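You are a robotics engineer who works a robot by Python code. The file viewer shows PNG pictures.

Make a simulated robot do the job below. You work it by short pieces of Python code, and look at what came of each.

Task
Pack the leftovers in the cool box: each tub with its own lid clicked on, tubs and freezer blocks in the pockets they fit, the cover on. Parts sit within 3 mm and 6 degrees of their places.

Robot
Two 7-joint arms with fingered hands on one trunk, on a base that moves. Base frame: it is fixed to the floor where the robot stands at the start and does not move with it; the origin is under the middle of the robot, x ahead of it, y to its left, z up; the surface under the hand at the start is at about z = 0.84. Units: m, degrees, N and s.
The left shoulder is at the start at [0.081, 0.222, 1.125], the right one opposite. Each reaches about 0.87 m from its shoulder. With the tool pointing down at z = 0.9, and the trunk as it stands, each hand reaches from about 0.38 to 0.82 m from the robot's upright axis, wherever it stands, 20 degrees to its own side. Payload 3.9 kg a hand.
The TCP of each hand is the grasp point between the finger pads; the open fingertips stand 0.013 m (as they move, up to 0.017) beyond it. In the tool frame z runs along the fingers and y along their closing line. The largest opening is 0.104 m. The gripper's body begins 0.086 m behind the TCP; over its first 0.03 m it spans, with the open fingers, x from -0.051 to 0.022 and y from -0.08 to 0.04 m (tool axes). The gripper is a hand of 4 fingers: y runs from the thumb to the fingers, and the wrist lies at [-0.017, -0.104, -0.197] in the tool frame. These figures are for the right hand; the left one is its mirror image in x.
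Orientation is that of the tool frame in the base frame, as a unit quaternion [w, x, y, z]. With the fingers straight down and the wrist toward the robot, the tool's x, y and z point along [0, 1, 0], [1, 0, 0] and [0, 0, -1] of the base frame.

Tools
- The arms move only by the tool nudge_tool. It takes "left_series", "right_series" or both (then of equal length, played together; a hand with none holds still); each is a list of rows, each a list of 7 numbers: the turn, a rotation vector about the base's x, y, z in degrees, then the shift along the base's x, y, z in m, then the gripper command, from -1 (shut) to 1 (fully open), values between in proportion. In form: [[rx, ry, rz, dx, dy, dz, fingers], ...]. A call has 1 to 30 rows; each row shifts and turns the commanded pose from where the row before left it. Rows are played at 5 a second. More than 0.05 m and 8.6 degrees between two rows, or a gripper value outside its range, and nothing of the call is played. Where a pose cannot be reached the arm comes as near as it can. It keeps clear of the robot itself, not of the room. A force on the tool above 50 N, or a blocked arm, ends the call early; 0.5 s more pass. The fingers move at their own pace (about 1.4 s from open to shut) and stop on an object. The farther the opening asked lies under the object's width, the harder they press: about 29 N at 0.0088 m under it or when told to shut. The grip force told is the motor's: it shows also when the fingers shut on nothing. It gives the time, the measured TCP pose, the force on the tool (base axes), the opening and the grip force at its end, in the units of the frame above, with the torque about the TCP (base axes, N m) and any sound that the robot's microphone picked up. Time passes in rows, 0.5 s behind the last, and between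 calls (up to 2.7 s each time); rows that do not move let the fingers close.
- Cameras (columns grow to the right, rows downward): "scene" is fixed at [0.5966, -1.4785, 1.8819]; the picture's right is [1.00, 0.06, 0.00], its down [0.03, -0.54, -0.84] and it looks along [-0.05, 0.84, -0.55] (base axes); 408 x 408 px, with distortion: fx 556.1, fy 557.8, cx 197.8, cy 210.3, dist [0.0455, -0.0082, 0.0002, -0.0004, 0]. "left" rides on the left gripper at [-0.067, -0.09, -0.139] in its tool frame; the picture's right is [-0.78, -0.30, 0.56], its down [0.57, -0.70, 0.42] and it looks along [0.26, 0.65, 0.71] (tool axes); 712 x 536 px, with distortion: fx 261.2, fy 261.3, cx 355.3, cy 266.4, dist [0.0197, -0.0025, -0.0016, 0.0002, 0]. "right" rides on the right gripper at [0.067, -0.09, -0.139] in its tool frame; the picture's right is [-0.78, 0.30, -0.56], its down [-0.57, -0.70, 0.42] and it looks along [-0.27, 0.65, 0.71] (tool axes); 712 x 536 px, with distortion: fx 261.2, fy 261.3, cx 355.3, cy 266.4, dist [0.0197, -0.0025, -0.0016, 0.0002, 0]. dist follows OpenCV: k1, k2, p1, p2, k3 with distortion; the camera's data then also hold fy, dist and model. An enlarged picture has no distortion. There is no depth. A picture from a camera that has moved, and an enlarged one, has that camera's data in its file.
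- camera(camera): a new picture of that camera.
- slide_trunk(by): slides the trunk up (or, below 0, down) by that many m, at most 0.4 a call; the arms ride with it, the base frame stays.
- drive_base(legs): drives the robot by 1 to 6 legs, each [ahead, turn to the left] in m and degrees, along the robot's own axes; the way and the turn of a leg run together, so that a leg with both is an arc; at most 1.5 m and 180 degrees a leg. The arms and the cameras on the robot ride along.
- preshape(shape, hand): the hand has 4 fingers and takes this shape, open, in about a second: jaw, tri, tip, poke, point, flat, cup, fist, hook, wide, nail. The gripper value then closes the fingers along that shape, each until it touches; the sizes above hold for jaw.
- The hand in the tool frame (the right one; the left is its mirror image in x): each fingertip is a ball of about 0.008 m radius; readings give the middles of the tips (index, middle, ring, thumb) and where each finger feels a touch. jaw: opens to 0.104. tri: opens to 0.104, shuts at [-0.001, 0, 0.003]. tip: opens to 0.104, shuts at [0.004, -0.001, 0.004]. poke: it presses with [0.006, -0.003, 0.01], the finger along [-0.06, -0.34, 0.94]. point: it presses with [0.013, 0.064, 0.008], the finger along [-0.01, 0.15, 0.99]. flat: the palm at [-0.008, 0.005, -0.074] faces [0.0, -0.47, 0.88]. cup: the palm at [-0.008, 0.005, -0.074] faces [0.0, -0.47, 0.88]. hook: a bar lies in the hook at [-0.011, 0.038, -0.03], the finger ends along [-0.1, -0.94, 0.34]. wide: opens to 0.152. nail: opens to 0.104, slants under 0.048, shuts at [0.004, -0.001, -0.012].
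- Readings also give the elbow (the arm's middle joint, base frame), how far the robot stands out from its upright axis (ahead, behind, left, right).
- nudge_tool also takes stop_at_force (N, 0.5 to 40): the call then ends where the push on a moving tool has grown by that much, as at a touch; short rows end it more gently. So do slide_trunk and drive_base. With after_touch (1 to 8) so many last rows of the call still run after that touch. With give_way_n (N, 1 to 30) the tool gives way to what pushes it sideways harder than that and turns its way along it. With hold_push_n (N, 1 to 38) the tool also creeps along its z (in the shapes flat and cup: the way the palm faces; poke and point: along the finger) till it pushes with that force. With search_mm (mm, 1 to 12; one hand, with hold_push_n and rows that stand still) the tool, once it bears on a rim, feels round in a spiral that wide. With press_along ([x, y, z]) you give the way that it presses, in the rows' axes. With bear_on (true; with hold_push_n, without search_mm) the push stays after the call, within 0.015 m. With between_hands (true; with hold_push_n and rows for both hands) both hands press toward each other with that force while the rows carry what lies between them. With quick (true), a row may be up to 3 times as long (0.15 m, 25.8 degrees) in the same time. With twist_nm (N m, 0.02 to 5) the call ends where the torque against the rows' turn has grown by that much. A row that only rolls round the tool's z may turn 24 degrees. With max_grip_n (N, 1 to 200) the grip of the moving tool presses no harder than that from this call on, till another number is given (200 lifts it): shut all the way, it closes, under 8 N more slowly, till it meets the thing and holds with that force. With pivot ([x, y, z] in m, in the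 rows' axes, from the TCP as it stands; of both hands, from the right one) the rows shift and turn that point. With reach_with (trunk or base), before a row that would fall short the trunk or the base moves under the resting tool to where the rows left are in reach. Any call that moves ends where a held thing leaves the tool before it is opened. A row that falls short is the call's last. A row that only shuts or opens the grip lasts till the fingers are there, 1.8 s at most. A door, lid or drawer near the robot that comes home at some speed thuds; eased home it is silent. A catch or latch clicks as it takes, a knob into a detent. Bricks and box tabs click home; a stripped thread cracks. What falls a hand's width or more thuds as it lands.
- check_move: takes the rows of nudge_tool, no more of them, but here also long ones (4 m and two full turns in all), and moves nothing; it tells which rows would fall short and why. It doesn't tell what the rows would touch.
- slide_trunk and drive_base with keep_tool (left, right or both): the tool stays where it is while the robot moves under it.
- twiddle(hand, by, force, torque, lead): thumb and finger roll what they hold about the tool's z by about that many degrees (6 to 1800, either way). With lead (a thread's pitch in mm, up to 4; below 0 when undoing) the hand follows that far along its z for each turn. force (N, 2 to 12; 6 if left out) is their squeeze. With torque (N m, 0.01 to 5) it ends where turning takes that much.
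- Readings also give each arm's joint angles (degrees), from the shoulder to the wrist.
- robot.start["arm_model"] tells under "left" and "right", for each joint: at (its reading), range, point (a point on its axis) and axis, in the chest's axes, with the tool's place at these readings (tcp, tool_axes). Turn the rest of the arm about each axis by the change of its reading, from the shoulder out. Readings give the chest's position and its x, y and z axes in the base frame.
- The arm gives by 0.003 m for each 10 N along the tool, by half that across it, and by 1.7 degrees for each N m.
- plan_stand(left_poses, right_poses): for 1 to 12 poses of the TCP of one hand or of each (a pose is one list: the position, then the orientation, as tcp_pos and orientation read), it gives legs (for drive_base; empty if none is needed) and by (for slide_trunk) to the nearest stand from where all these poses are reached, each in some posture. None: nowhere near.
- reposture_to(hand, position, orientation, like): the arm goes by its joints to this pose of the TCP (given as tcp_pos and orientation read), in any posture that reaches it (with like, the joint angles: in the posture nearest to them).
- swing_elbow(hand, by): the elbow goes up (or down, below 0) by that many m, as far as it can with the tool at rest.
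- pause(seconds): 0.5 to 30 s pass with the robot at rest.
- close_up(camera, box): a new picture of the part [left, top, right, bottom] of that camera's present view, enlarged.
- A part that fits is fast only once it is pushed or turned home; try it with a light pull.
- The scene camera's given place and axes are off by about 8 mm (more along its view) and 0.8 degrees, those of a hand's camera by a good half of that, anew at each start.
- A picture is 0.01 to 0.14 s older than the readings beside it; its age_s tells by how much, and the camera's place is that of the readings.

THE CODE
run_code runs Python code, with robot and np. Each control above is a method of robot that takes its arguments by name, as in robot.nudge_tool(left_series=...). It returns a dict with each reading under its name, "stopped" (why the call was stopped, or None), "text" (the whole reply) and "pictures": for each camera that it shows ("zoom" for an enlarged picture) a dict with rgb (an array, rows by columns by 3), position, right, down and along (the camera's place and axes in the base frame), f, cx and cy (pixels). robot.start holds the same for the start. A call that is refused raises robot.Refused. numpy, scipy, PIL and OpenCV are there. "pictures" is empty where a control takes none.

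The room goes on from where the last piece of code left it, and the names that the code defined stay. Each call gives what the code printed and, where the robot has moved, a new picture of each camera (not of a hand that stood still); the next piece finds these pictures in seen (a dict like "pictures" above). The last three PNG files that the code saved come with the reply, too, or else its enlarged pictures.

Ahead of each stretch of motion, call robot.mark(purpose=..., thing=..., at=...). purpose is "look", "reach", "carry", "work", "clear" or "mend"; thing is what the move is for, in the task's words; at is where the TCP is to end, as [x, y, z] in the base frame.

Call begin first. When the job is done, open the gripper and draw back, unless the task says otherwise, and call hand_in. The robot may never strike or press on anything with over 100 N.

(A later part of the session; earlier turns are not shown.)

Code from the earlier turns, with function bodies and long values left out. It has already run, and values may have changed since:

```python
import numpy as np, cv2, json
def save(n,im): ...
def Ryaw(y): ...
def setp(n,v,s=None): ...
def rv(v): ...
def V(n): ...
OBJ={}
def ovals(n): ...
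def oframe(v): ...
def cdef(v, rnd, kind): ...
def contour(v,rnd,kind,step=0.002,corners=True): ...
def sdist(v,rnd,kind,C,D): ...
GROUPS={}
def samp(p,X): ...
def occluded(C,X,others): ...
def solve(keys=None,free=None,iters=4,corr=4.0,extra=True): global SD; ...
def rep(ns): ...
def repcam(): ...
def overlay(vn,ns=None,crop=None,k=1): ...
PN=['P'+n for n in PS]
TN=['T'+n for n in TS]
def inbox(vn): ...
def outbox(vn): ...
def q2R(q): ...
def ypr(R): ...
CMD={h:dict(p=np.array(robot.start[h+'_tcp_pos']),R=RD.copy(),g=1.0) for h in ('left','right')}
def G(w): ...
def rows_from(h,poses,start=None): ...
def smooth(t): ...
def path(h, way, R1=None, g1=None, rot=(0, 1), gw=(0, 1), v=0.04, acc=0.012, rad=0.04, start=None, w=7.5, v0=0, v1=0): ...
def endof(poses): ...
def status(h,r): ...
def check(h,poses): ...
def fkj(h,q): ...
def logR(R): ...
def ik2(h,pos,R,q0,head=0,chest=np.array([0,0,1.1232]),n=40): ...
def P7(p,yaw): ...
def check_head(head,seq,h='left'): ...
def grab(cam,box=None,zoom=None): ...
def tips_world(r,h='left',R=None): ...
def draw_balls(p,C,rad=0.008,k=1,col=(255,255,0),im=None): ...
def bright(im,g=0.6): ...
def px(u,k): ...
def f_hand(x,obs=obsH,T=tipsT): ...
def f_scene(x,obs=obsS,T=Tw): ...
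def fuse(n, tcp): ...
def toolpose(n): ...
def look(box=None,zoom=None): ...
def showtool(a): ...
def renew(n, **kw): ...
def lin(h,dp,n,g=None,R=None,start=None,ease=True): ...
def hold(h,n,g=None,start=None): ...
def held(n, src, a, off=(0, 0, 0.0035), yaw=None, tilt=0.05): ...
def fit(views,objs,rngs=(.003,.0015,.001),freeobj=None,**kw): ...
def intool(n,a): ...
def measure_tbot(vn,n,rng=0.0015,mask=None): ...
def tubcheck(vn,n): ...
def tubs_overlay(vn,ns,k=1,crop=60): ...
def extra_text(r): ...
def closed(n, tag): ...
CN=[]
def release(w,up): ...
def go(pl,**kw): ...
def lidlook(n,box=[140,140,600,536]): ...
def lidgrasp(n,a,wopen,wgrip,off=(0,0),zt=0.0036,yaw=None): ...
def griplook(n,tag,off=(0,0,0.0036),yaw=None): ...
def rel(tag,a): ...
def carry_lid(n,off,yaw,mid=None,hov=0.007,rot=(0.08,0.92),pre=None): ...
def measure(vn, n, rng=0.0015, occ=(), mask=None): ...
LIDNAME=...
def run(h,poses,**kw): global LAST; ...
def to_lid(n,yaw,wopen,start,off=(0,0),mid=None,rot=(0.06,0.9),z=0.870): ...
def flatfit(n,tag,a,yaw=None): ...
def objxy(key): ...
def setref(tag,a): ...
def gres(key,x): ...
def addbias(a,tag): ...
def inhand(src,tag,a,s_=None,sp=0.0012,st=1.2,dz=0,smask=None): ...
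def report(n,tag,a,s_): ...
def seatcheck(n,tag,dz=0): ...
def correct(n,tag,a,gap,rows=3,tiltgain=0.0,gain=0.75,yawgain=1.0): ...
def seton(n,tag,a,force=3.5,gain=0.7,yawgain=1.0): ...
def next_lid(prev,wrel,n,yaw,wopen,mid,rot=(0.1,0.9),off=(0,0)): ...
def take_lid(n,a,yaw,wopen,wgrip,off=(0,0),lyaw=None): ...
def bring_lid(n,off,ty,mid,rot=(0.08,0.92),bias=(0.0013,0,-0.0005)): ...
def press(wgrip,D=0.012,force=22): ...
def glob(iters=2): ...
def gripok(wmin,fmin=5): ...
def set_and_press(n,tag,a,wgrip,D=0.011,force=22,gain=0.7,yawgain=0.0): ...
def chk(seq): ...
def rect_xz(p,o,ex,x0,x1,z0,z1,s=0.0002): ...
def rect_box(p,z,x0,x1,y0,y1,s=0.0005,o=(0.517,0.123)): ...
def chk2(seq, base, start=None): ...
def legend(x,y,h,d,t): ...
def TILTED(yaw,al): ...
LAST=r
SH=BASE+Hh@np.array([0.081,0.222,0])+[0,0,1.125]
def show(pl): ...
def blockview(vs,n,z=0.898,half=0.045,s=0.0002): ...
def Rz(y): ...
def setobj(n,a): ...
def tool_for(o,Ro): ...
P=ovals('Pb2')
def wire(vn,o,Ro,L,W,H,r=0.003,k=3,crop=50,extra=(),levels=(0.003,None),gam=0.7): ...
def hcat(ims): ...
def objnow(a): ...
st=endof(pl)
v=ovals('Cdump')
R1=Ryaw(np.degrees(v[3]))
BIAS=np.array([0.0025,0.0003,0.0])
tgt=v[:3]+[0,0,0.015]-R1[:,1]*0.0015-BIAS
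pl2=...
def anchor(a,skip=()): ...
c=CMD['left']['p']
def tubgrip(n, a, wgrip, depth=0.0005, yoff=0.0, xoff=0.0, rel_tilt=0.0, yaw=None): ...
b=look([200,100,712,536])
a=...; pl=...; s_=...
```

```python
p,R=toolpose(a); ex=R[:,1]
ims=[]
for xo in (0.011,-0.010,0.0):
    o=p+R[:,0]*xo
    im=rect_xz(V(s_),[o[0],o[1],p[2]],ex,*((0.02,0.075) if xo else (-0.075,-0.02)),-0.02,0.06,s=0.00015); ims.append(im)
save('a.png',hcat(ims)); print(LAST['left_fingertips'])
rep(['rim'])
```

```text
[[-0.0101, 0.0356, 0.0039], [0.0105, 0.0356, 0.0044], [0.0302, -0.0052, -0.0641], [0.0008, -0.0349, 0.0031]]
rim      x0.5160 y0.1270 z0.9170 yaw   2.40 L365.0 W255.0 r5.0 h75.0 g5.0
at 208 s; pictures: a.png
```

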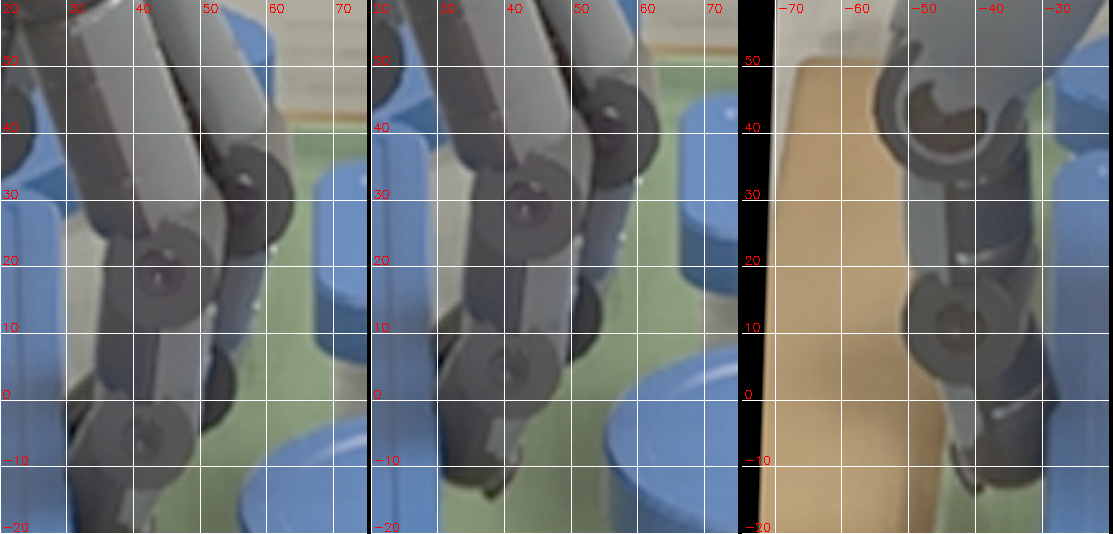

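```python
HT=0.0523; BY=2.75; EX=Rz(BY)[:,0]; EY=Rz(BY)[:,1]
def inpose(Pn,th,d,xlow,Wt,H=HT,yaw=BY,dy=0):
    # the thing's top middle and axes when its lower bottom edge is d under the insert's top and xlow inside the pocket's edge; th>0 leans toward the robot
    P=ovals(Pn); t=np.radians(abs(th)); sg=1 if th>=0 else -1
    x=sg*(-P[7]/2+xlow+Wt/2*np.cos(t)-H*np.sin(t)); z=-d+Wt/2*np.sin(t)+H*np.cos(t)
    return P[:3]+EX*x+EY*dy+[0,0,z], rv(-np.radians(th)*EY)@Rz(yaw)
def whereis(Pn,o,Ro,Wt,H=HT):
    P=ovals(Pn); B=Rz(BY); out={}
    ax=0 if abs(Ro[:,0]@EX)>abs(Ro[:,1]@EX) else 1; w=Ro[:,ax]*np.sign(Ro[:,ax]@EX)
    for nm,s in (('near',-1),('far',1)):
        q=(o+w*s*Wt/2-Ro[:,2]*H-P[:3])@B*1000; print(f'   {nm} bottom edge: inside by %.1f  along %.1f  height %.1f'%(P[7]*500-s*q[0],q[1],q[2]))
    print('   lean toward robot %.1f, along %.1f, yaw off %.2f'%(-np.degrees(Ro[:,2]@EX),np.degrees(Ro[:,2]@EY),np.degrees(np.arctan2(w@EY,w@EX))))
def carry(Pn,o,Ro,mid,bias,name,zc=0.99,rot=(0.2,0.85),rvec=None,rad=None,dry=False):
    tp,tR=tool_for(o,Ro); tgt=tp-np.array(bias); c=CMD['left']['p']
    way=[(c[0],c[1],zc)]+[(m[0],m[1],zc) for m in mid]+[(tgt[0],tgt[1],zc),tuple(tgt)]
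    pl=path('left',way,tR,rot=rot,rad=rad or [0.042]+[0.12]*len(mid)+[0.038],v=0.044,acc=0.010,rvec=rvec)
    print(len(pl),'rows; min wrist dist',min(np.linalg.norm(p+R@[0.017,-0.104,-0.197]-SH) for p,R,g in pl).round(3),'target',tp.round(4),ypr(tR))
    if dry: show(pl); return pl
    robot.mark(purpose='carry',thing=name,at=[*ovals(Pn)[:2],0.90]); return go(pl)
def boxlook(src,tag,sbox=[160,160,245,235],skip=()):
    a=look([200,100,712,536]); s_=grab('scene',sbox,6); anchor(a,list(skip)+[src]); inhand(src,tag,a,s_,smask=inbox0(s_))
    save('a.png',tubs_overlay(a,[tag],2,110)); save('b.png',tubs_overlay(s_,[tag],2,170)); return a,s_
def inbox0(vn): return lambda X,uv: np.ones(len(X),bool)
CN.remove('Cdump')
o,Ro=inpose('Pdump',13,-0.005,0.0036,0.0535)
r=carry('Pdump',o,Ro,[],[0.0025,-0.0015,-0.0006],'tub of dumplings'); gripok(0.045)
a,s_=boxlook('Cdump','Hd2',skip=['Cgrav'])
whereis('Pdump',*oframe(ovals('Hd2')),0.0535); whereis('Pdump',*objnow(a),0.0535)
```

```text
17 rows; min wrist dist 0.355 target [0.5793 0.1963 0.9214] [  3.05   0.05 -12.83]
t 212.2   
   pos [0.5776 0.1962 0.922 ] ypr [  2.92   0.08 -12.75] read-cmd [ 0.8 -1.6 -0. ] F [-0.1, 1.1, -3.1] mean None T [0.02, 0.02, 0.0] open 0.0504 grip 20.1
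   q [41.9, 83.9, -53.5, 116.1, 32.4, -63.1, 83.2] elbow [0.2115, 0.4766, 1.118] touch [[-0.0103, 0.0308, 0.0038], [0.011, 0.0298, 0.0042], None, [-0.0003, -0.0295, 0.003]]
grip ok
tool by vision [0.5785 0.1967 0.9224] [  2.91   0.05 -12.72] minus cmd [ 1.7 -1.1  0.4] [-0.01  0.1  -0.14]
   anchors {'Ccrk.t': 21, 'Ccrk.b': 26, 'Ccrk.g': 20, 'Csaus.b': 6, 'Pdump.t': 18, 'Pcrk.t': 134, 'Pcar.t': 62, 'Ppeas.t': 96, 'Pgrav.t': 55}
hand only: Hd2 in tool [0.46 0.25 0.68] rot vs tool (base axes) [ 0.33 -0.03  0.3 ] sd [0.43, 0.1, 0.47, 0.3, 0.39, 0.38]
Hd2      x0.5785 y0.1972 z0.9224 yaw   2.99 L155.8 W59.0 r9.3 h9.7 g6.5 tilt 0.9 -12.2 L113:203/0.08 S114:209/0.19
Hd2 in tool [ 0.46 -0.04  0.02] rot vs tool (base axes) [0.16 0.5  0.09] sd [0.07, 0.09, 0.1, 0.08, 0.1, 0.18]
   near bottom edge: inside by 1.2  along 0.4  height 6.3
   far bottom edge: inside by 2.1  along 0.6  height 17.6
   lean toward robot 12.1, along -0.3, yaw off 0.21
   near bottom edge: inside by 2.7  along 0.5  height 6.0
   far bottom edge: inside by 0.7  along 0.4  height 18.0
   lean toward robot 12.8, along 0.0, yaw off -0.14
at 212 s; pictures: scene, left, a.png, b.png
```

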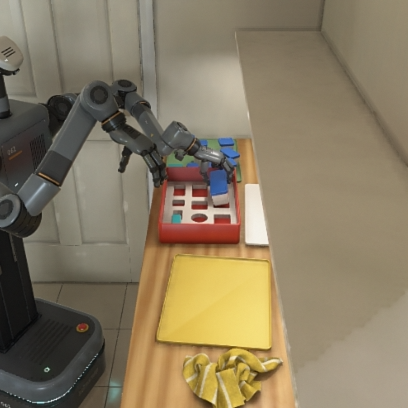

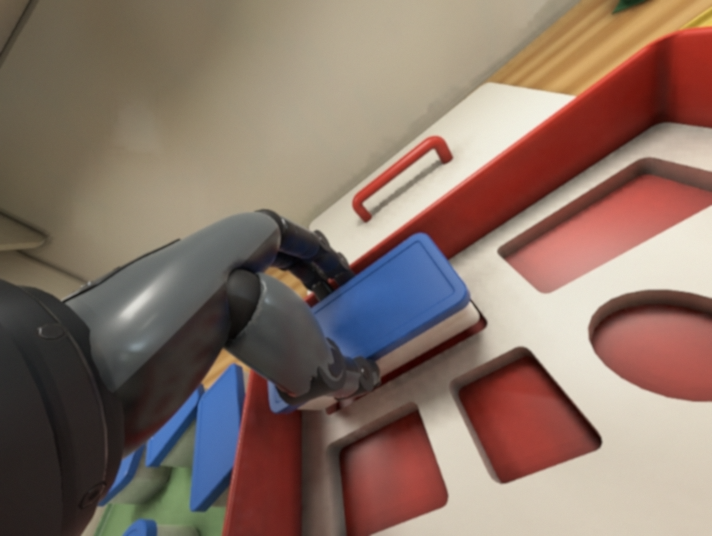

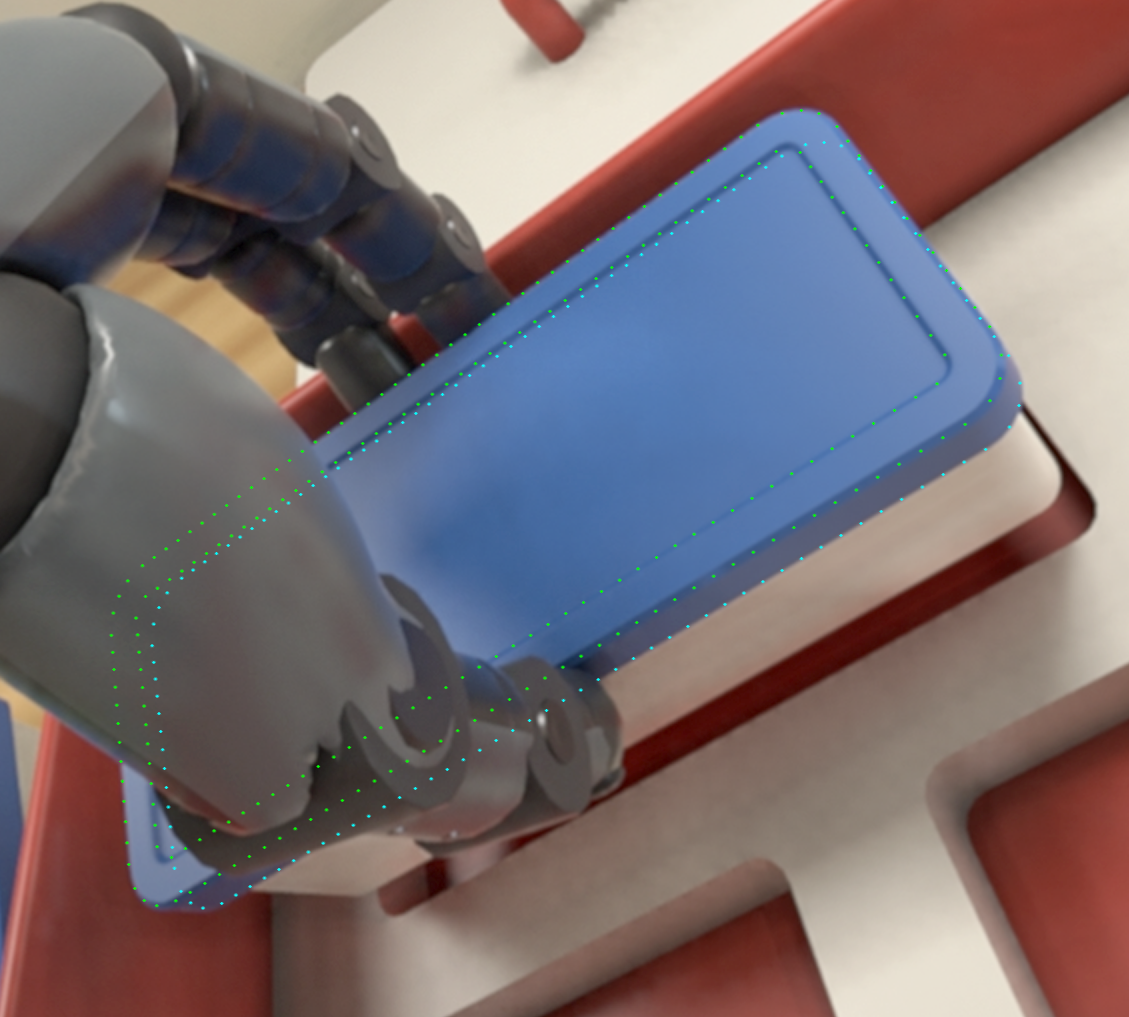

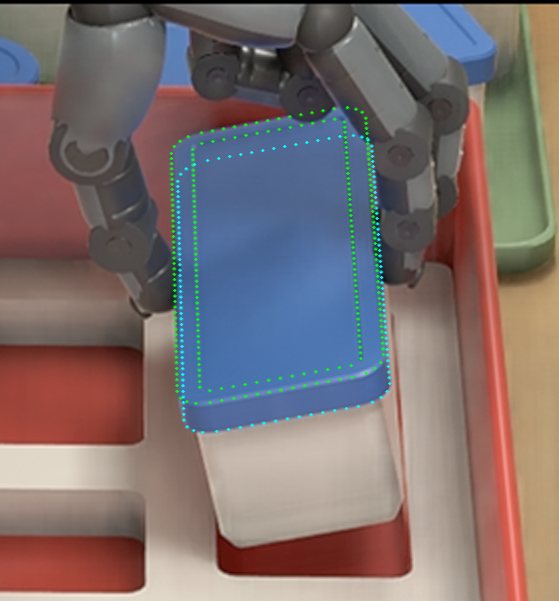

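```python
def endview(s_,Pn,Lt,o=None,Ro=None,Wt=0.0535,H=HT,x0=-0.05,x1=0.06):
    P=ovals(Pn); c=P[:3]-EY*(Lt/2-0.003); s=0.00015
    im=rect_xz(V(s_),[c[0],c[1],0],EX,x0,x1,0.84,0.93,s=s)
    for sg in (-1,1): cv2.circle(im,(int((sg*P[7]/2-x0)/s),int((0.93-P[2])/s)),3,(0,255,0),-1)
    if o is not None:
        for sg in (-1,1):
            for d in np.arange(0.01,H+1e-4,(H-0.01)/12):
                q=o+Ro[:,0]*sg*Wt/2-Ro[:,2]*d-Ro[:,1]*(Lt/2-0.003); cv2.circle(im,(int(((q-c)@EX-x0)/s),int((0.93-q[2])/s)),2,(255,0,255),-1)
    return im
p,R=toolpose(a); q=p+R[:,0]*0.011; P=ovals('Pdump'); cc=P[:3]+EY*((q-P[:3])@EY)
save('a.png',hcat([endview(s_,'Pdump',0.1505,*objnow(a)),rect_xz(V(s_),[cc[0],cc[1],0],EX,0.0,0.07,0.89,0.98,s=0.00015)]))
save('b.png',wire(a,*objnow(a),.1505,.0535,HT,r=.0064,extra=['Pdump'],k=2,levels=(0.0097,None)))
```

```text
at 212 s; pictures: a.png, b.png
```

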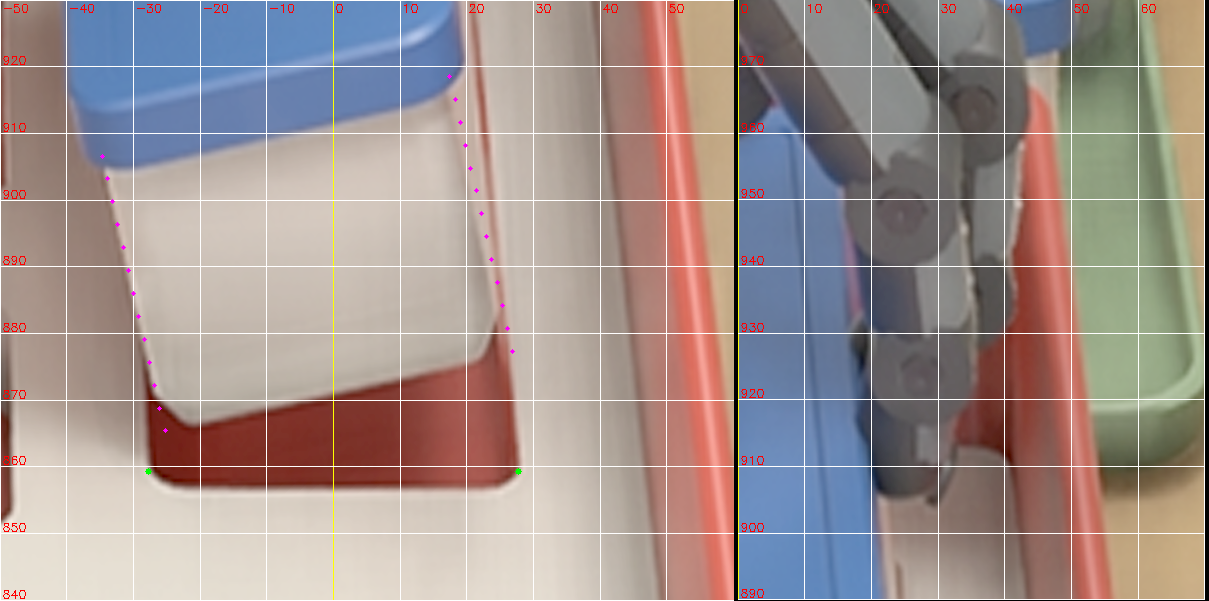

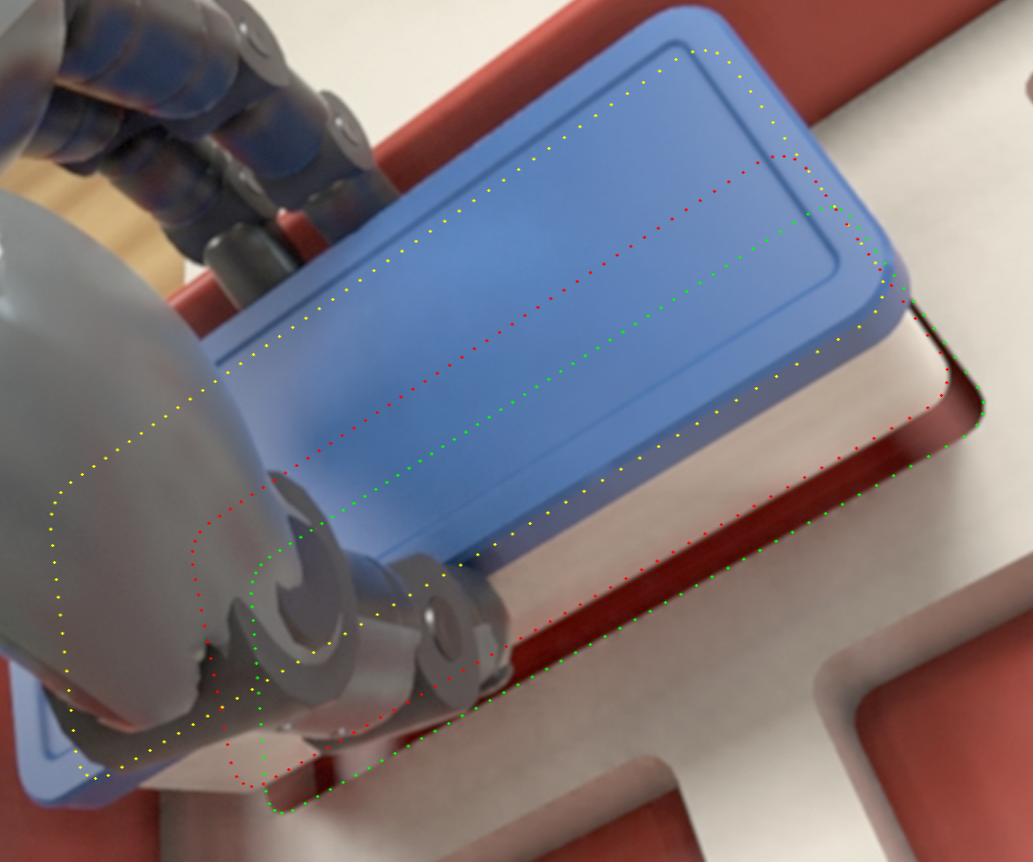

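```python
pl=lin('left',EX*0.0013+EY*-0.0003+[0,0,-0.003],1); pl+=lin('left',[0,0,-0.016],5,start=endof(pl),ease=False); pl+=hold('left',1,start=endof(pl))
robot.mark(purpose='carry',thing='tub of dumplings',at=[0.580,0.197,0.904])
r=go(pl,stop_at_force=4)
a,s_=boxlook('Cdump','Hd3',skip=['Cgrav'])
whereis('Pdump',*oframe(ovals('Hd3')),0.0535); whereis('Pdump',*objnow(a),0.0535)
p,R=toolpose(a); q=p+R[:,0]*0.011; P=ovals('Pdump'); cc=P[:3]+EY*((q-P[:3])@EY)
save('c.png',hcat([endview(s_,'Pdump',0.1505,*oframe(ovals('Hd3'))),rect_xz(V(s_),[cc[0],cc[1],0],EX,0.0,0.07,0.89,0.98,s=0.00015)]))
```

```text
t 213.9   
   pos [0.5807 0.1971 0.903 ] ypr [  2.92   0.08 -12.75] read-cmd [ 2.6 -0.5 -0. ] F [0.1, 0.0, -2.3] mean None T [0.02, 0.03, 0.01] open 0.0503 grip 19.8
   q [40.5, 82.1, -54.4, 114.5, 29.7, -62.0, 84.1] elbow [0.2148, 0.4772, 1.1102] touch [[-0.0103, 0.0288, 0.0041], [0.0113, 0.0288, 0.0034], None, [0.0008, -0.0295, 0.0026]]
tool by vision [0.5809 0.1962 0.9028] [ 2.910e+00 -1.000e-02 -1.272e+01] minus cmd [ 2.8 -1.3 -0.2] [-0.06  0.11 -0.16]
   anchors {'Ccrk.b': 10, 'Pdump.t': 9, 'Pcrk.t': 131, 'Pcar.t': 75, 'Ppeas.t': 96, 'Pgrav.t': 51}
hand only: Hd3 in tool [0.7  0.18 0.9 ] rot vs tool (base axes) [ 0.11  0.01 -0.2 ] sd [0.43, 0.1, 0.48, 0.3, 0.39, 0.38]
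Hd3      x0.5807 y0.1969 z0.9027 yaw   2.48 L155.8 W59.0 r9.3 h9.7 g6.5 tilt 0.5 -12.0 L115:200/0.09 S116:173/0.22
Hd3 in tool [ 0.72 -0.24  0.03] rot vs tool (base axes) [-0.1   0.71 -0.43] sd [0.08, 0.09, 0.11, 0.09, 0.11, 0.18]
   near bottom edge: inside by 3.1  along -0.1  height -13.3
   far bottom edge: inside by 0.1  along -0.4  height -2.2
   lean toward robot 11.9, along 0.1, yaw off -0.26
   near bottom edge: inside by 5.1  along -0.2  height -13.6
   far bottom edge: inside by -1.7  along -0.3  height -1.6
   lean toward robot 12.8, along 0.1, yaw off -0.14
at 214 s; pictures: scene, left, a.png, b.png, c.png
```

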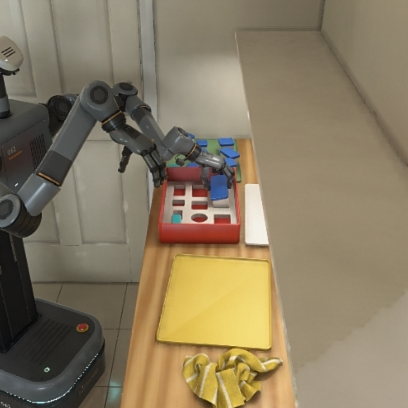

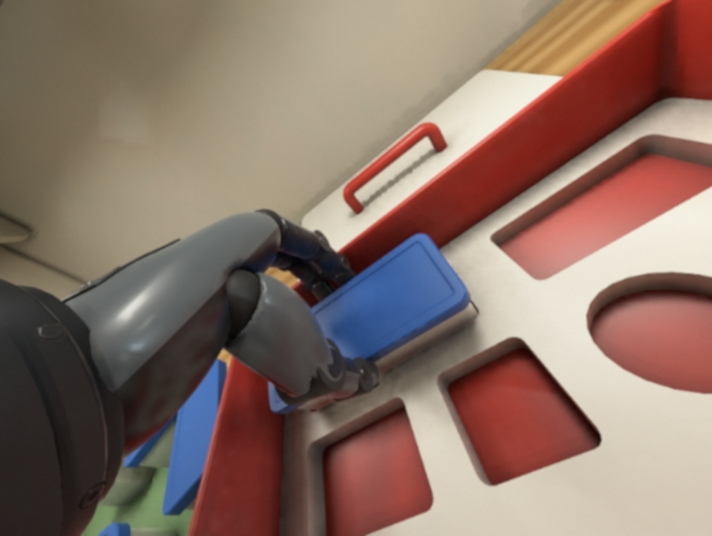

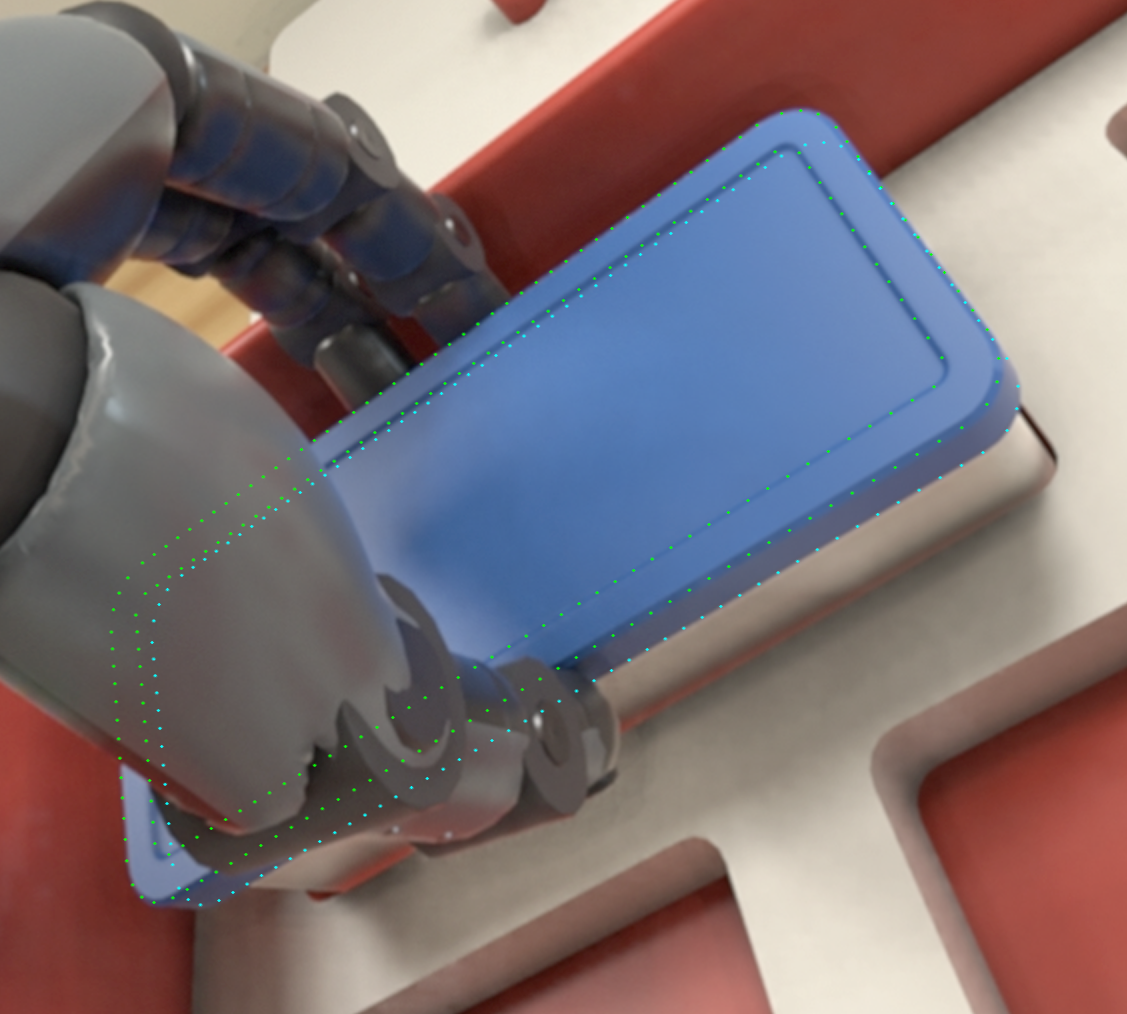

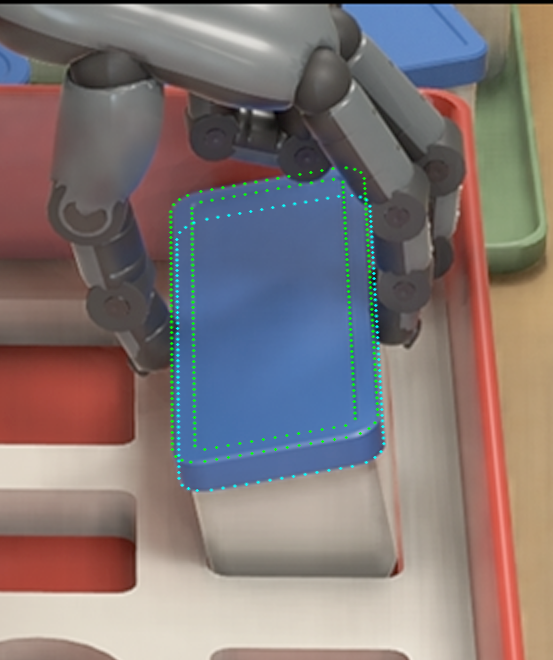

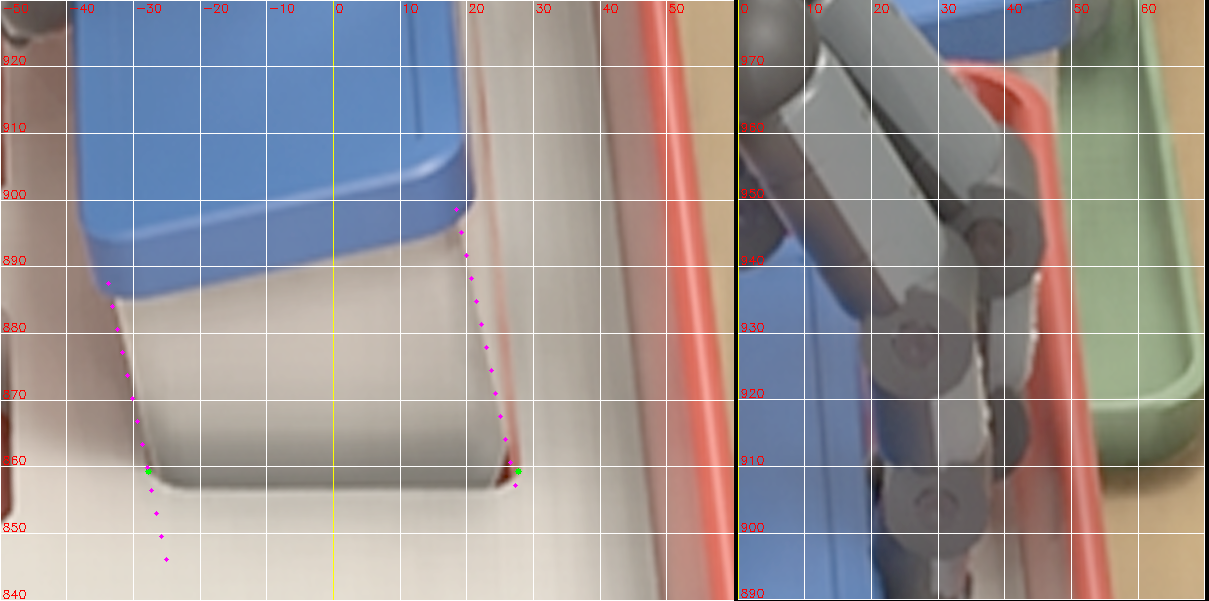

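```python
def letgo(w,shift,rise=0.035,dz=-0.001):
    st=CMD['left']; sh=np.array(shift)
    pl=[(st['p']+sh*0.5+[0,0,dz],st['R'],G(w)),(st['p']+sh+[0,0,dz],st['R'],G(w)),(st['p']+sh+[0,0,dz+0.001],st['R'],G(w))]
    for z in (0.004,0.009,0.016,0.025,rise): pl.append((st['p']+sh+[0,0,z],st['R'],G(w)))
    return pl
def seated(n,Pn,a,s_):
    # where the lidded tub stands now, against its pocket
    P=ovals(Pn); tag='F'+n; src='C'+n
    OBJ[tag]={'typ':'lid','rnd':OBJ[src]['rnd'],'n':dict(OBJ[src]['n'])}
    for k,val,s in (('x',P[0],.004),('y',P[1],.004),('z',0.896,.004),('yaw',np.radians(BY),1e-6 if OBJ[src]['rnd'] else .03),('tx',0,.03),('ty',0,.03)):
        OBJ[tag]['n'][k]=f'{tag}.{k}'; setp(f'{tag}.{k}',val,s)
    fit([v for v in (a,s_) if v],[tag],rngs=(.003,.0015,.001)); rep([tag]); v=ovals(tag)
    print('   off pocket mm',((v[:3]-P[:3])@Rz(BY)*1000).round(1))
    save('a.png',hcat([tubs_overlay(x,[tag],2,90) for x in (a,s_) if x])); return tag
robot.mark(purpose='clear',thing='tub of dumplings',at=[0.575,0.197,0.94])
r=go(letgo(0.061,-EX*0.003))
PN.remove('Pdump')
a=look([200,100,712,536]); s_=grab('scene',[160,160,245,235],6); anchor(a,['Cgrav']); seated('dump','Pdump',a,s_)
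```

```text
t 216.1   
   pos [0.5781 0.1976 0.938 ] ypr [  2.92   0.08 -12.75] read-cmd [ 3.   0.2 -0. ] F [-0.2, -0.5, 0.9] mean None T [0.02, 0.01, 0.01] open 0.0621 grip 0.1
   q [42.6, 84.5, -51.7, 116.8, 34.6, -64.5, 81.7] elbow [0.2136, 0.4769, 1.1234] touch None
tool by vision [0.5783 0.1958 0.9386] [  2.93   0.04 -12.74] minus cmd [ 3.2 -1.6  0.6] [-0.02  0.09 -0.13]
   anchors {'Ccrk.t': 48, 'Ccrk.b': 33, 'Ccrk.g': 67, 'Csaus.b': 7, 'Pcrk.t': 138, 'Pcar.t': 96, 'Ppeas.t': 96, 'Pgrav.t': 57, 'Csaus.t': 4}
Fdump    x0.5917 y0.1968 z0.8961 yaw   2.95 L155.8 W59.0 r9.3 h9.7 g6.5 tilt 0.1 0.1 L117:233/0.02 S118:239/0.10
   off pocket mm [ 1.6 -0.8 36.7]
at 216 s; pictures: scene, left, a.png
```

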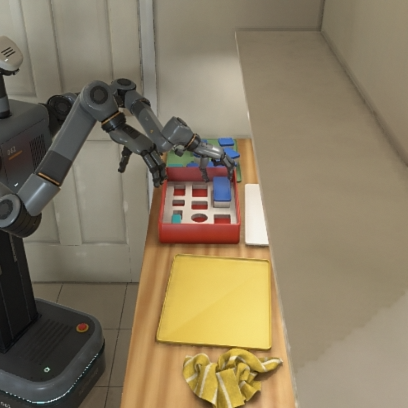

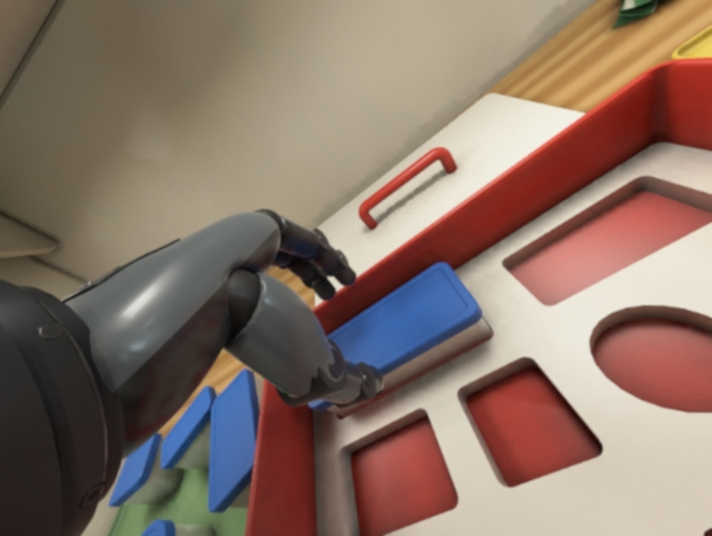

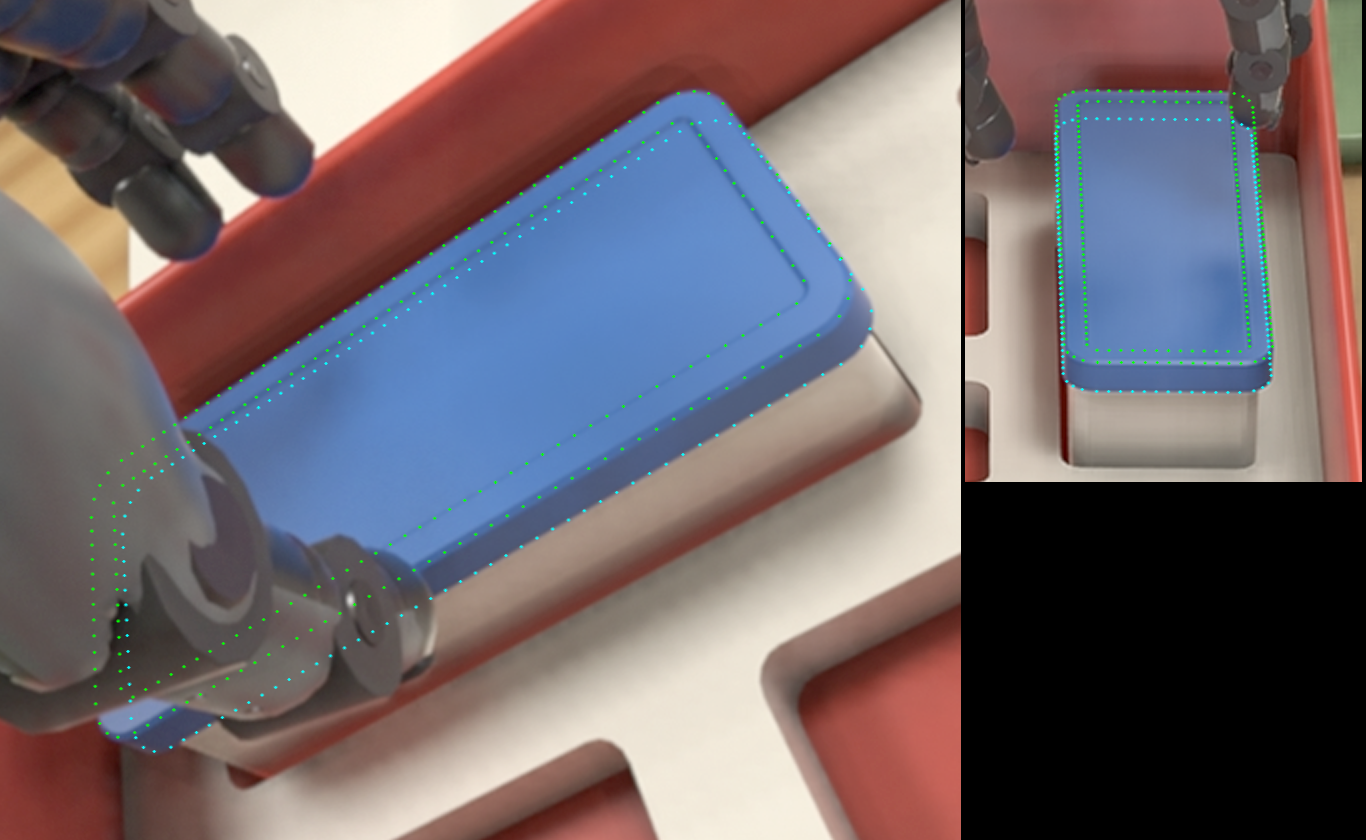

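```python
CN.append('Fdump')
TUBNAME={k:v.replace('lid of the ','').replace('lid of ','') for k,v in LIDNAME.items()}; print(LIDNAME,TUBNAME)
def to_tub(n,yaw,wopen,mid=(),bias=(0.0025,-0.001,-0.0003),yoff=0.0,zc=0.952,rot=(0.15,0.85),rel_tilt=0,hov=0.015,rvec=None,dry=False):
    v=ovals('C'+n); R1=TILTED(yaw,rel_tilt); tgt=v[:3]+[0,0,hov]-R1[:,1]*yoff-np.array(bias); c=CMD['left']['p']
    way=[(c[0],c[1],max(zc,c[2]+0.008))]+[(m[0],m[1],zc) for m in mid]+[(tgt[0],tgt[1],zc),tuple(tgt)]
    pl=path('left',way,R1,G(wopen),rot=rot,gw=(0.15,0.7),rad=[0.03]+[0.12]*len(mid)+[0.03],v=0.046,acc=0.012,rvec=rvec)
    print(len(pl),'rows; min wrist dist',min(np.linalg.norm(p+R@[0.017,-0.104,-0.197]-SH) for p,R,g in pl).round(3))
    if dry: show(pl); return
    robot.mark(purpose='reach',thing=TUBNAME[n],at=[v[0],v[1],0.896]); r=go(pl)
    a=look([200,100,712,536]); s_=grab('scene',[160,118,245,186],6); anchor(a,['C'+n])
    ns=[m for m in CN if m[0]=='C']; fit([a,s_],ns,rngs=(.003,.0015,.001),occ=['B1']+CN); rep(['C'+n]); intool('C'+n,a)
    save('a.png',hcat([tubs_overlay(a,['C'+n],2,110),tubs_overlay(s_,ns,1,60)])); return a,s_
a,s_=to_tub('crk',np.degrees(ovals('Ccrk')[3]),0.066)
```

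```text
{'berr': 'lid of the small round berry tub', 'grav': 'lid of the round gravy tub', 'dump': 'lid of the long dumpling tub', 'crk': 'lid of the cracker tub', 'car': 'lid of the carrot tub', 'saus': 'lid of the sausage tub', 'peas': 'lid of the square pea tub', 'oli': 'lid of the small square olive tub'} {'berr': 'small round berry tub', 'grav': 'round gravy tub', 'dump': 'long dumpling tub', 'crk': 'cracker tub', 'car': 'carrot tub', 'saus': 'sausage tub', 'peas': 'square pea tub', 'oli': 'small square olive tub'}
15 rows; min wrist dist 0.413
t 219.4   
   pos [0.5808 0.3771 0.9108] ypr [-66.23  -0.14  -0.09] read-cmd [ 1.5 -1.4 -0.4] F [0.8, 0.6, -0.6] mean None T [0.0, 0.01, -0.04] open 0.0658 grip 0.1
   q [45.5, 88.2, -45.6, 70.6, 125.5, -67.4, -59.1] elbow [0.2039, 0.4831, 1.1434] touch None
tool by vision [0.5819 0.3779 0.911 ] [-6.614e+01 -1.600e-01 -4.000e-02] minus cmd [ 2.7 -0.6 -0.2] [-0.1   0.13  0.19]
   anchors {'Cgrav.t': 23, 'Cgrav.g': 40, 'Cberr.t': 19, 'Cberr.b': 9, 'Cberr.g': 51, 'Csaus.t': 37, 'Csaus.g': 63, 'Fdump.t': 94, 'Fdump.b': 21, 'Fdump.g': 156, 'Pcrk.t': 46, 'Pcar.t': 76, 'Psaus.t': 63, 'Ppeas.t': 83, 'Poli.t': 16, 'Pgrav.t': 8}
Ccrk     x0.5818 y0.3775 z0.8958 yaw -66.29 L116.0 W58.9 r9.3 h9.7 g6.5  L113:67/0.11 L115:10/0.20 L117:148/0.13 L119:135/0.10 S120:71/0.20
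Ccrk in tool [-0.18  0.27 15.23] rot vs tool (base axes) [ 0.09 -0.13 -0.16] sd [0.03, 0.02, 0.03, 0.03, 0.0, 0.0]
at 219 s; pictures: scene, left, a.png
```

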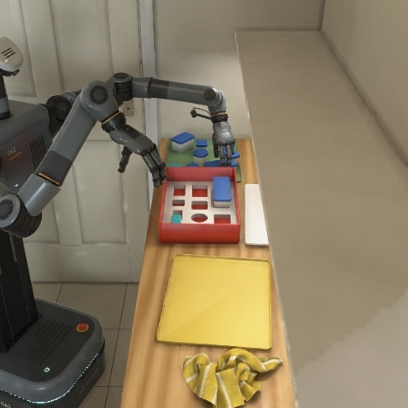

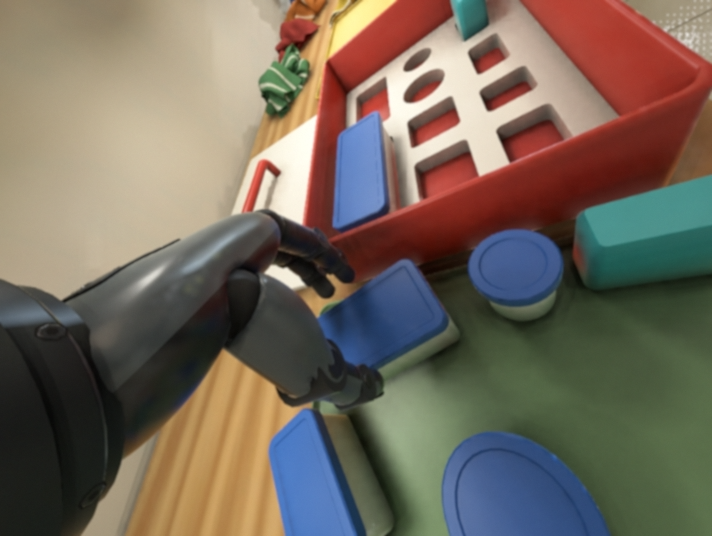

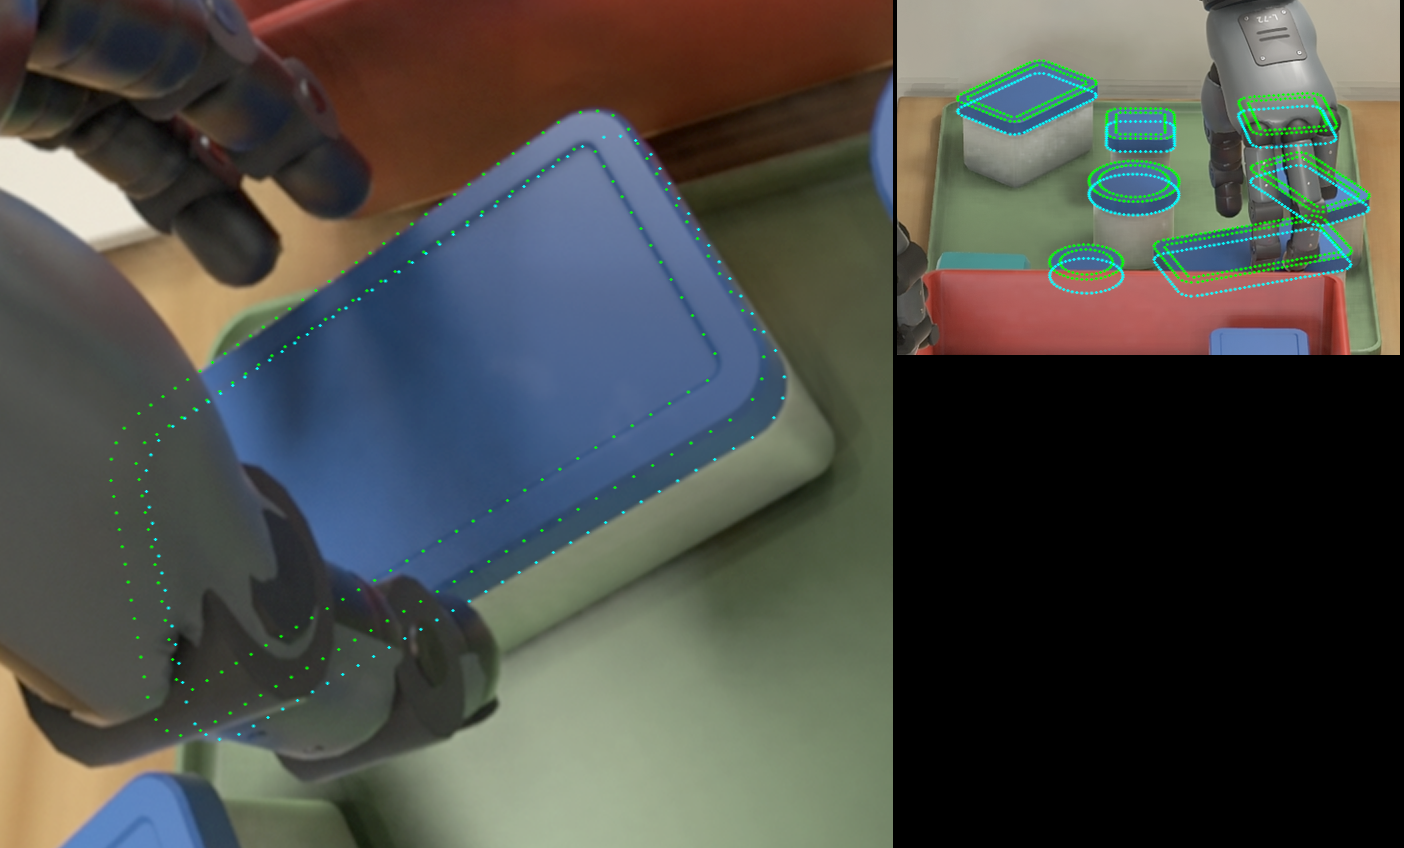

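```python
def take_tub(n,a,wgrip,tag,lyaw=None,**kw):
    r=tubgrip('C'+n,a,wgrip,**kw); ok=gripok(wgrip-0.001)
    b=look([200,100,712,536]); anchor(b,['C'+n]); v=ovals('C'+n)
    held(tag,'C'+n,b,off=(kw.get('xoff',0),0,-kw.get('depth',0.0005)),yaw=np.degrees(v[3]) if lyaw is None else lyaw,tilt=1e-6); setp(tag+'.z',v[2],1e-6); fit([b],[tag]); rep([tag]); intool(tag,b); setref(tag,b)
    save('c.png',tubs_overlay(b,[tag],2,60)); return b,ok
b,ok=take_tub('crk',a,0.0465,'Hk0')
if ok:
    CN.remove('Ccrk')
    o,Ro=inpose('Pcrk',13,-0.005,0.0044,0.0535)
    r=carry('Pcrk',o,Ro,[],[0.0022,-0.0015,0.0],TUBNAME['crk'],rot=(0.22,0.8)); gripok(0.045)
    a,s_=boxlook('Ccrk','Hk2',sbox=[175,170,245,240])
    whereis('Pcrk',*oframe(ovals('Hk2')),0.0535); whereis('Pcrk',*objnow(a),0.0535)
    save('c.png',wire(a,*oframe(ovals('Hk2')),.1105,.0535,HT,r=.0064,extra=['Pcrk'],k=2,levels=(0.0097,None)))
```

```text
shift mm [ -0.1  -0.3 -15.7]
t 222.1   
   pos [0.5817 0.3775 0.8955] ypr [-6.61e+01 -2.50e-01 -6.00e-02] read-cmd [ 2.5 -0.7  0. ] F [-1.1, -0.1, 0.3] mean [-0.25, 0.26, 0.09] T [-0.03, 0.01, -0.01] open 0.0511 grip 12.9
   q [44.1, 87.4, -45.7, 70.6, 125.3, -66.0, -59.8] elbow [0.2051, 0.4805, 1.1396] touch [[-0.01, 0.0294, 0.0026], [0.0106, 0.029, 0.0037], None, [-0.0003, -0.03, 0.0032]]
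grip ok
tool by vision [0.5815 0.3772 0.8957] [-6.612e+01 -1.500e-01  1.000e-02] minus cmd [ 2.3 -1.   0.2] [-0.12  0.23  0.32]
   anchors {'Cgrav.t': 21, 'Cgrav.g': 36, 'Cberr.t': 25, 'Cberr.b': 12, 'Cberr.g': 51, 'Csaus.t': 35, 'Csaus.g': 59, 'Fdump.t': 90, 'Fdump.b': 31, 'Fdump.g': 156, 'Pcrk.t': 19, 'Pcar.t': 69, 'Psaus.t': 37, 'Ppeas.t': 61}
Hk0      x0.5818 y0.3777 z0.8958 yaw -66.67 L116.0 W58.9 r9.3 h9.7 g6.5  L121:168/0.10
Hk0 in tool [ 0.49 -0.32 -0.14] rot vs tool (base axes) [ 0.06 -0.15 -0.54] sd [0.09, 0.11, 0.0, 0.16, 0.0, 0.0]
21 rows; min wrist dist 0.443 target [0.5894 0.0268 0.9212] [  3.31  -0.28 -12.99]
t 226.6   
   pos [0.5894 0.0279 0.9206] ypr [  3.48  -0.48 -13.07] read-cmd [ 2.2 -0.4 -0.6] F [-1.0, 0.1, -1.9] mean None T [0.0, 0.02, -0.02] open 0.0515 grip 16.2
   q [61.9, 56.2, -66.1, 101.0, 28.9, -78.2, 87.6] elbow [0.2939, 0.3517, 1.0819] touch [[-0.0095, 0.029, 0.0036], [0.0112, 0.0282, 0.0039], None, [0.0001, -0.0307, 0.0028]]
grip ok
tool by vision [0.59   0.0275 0.9217] [  3.51  -0.4  -13.06] minus cmd [ 2.9 -0.8  0.5] [-0.11 -0.08  0.17]
   anchors {'Fdump.t': 38, 'Fdump.b': 51, 'Fdump.g': 82, 'Pcrk.t': 33, 'Pcar.t': 41, 'Ppeas.t': 57, 'Pgrav.t': 73, 'Pberr.t': 66}
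hand only: Hk2 in tool [ 0.66 -0.87  0.35] rot vs tool (base axes) [ 0.36  0.29 -0.36] sd [0.48, 0.13, 0.53, 0.3, 0.37, 0.44]
Hk2      x0.5893 y0.0281 z0.9210 yaw   3.13 L116.0 W58.9 r9.3 h9.7 g6.5 tilt 0.7 -12.8 L122:172/0.06 S123:137/0.14
Hk2 in tool [ 0.68 -0.81  0.47] rot vs tool (base axes) [ 0.41  0.22 -0.29] sd [0.09, 0.08, 0.14, 0.13, 0.2, 0.22]
   near bottom edge: inside by 4.6  along 0.8  height 4.8
   far bottom edge: inside by -1.1  along 1.1  height 16.7
   lean toward robot 12.8, along -0.1, yaw off 0.37
   near bottom edge: inside by 5.2  along 0.5  height 5.4
   far bottom edge: inside by -1.6  along 0.7  height 17.5
   lean toward robot 13.0, along 0.1, yaw off 0.20
at 227 s; pictures: scene, left, a.png, b.png, c.png
```

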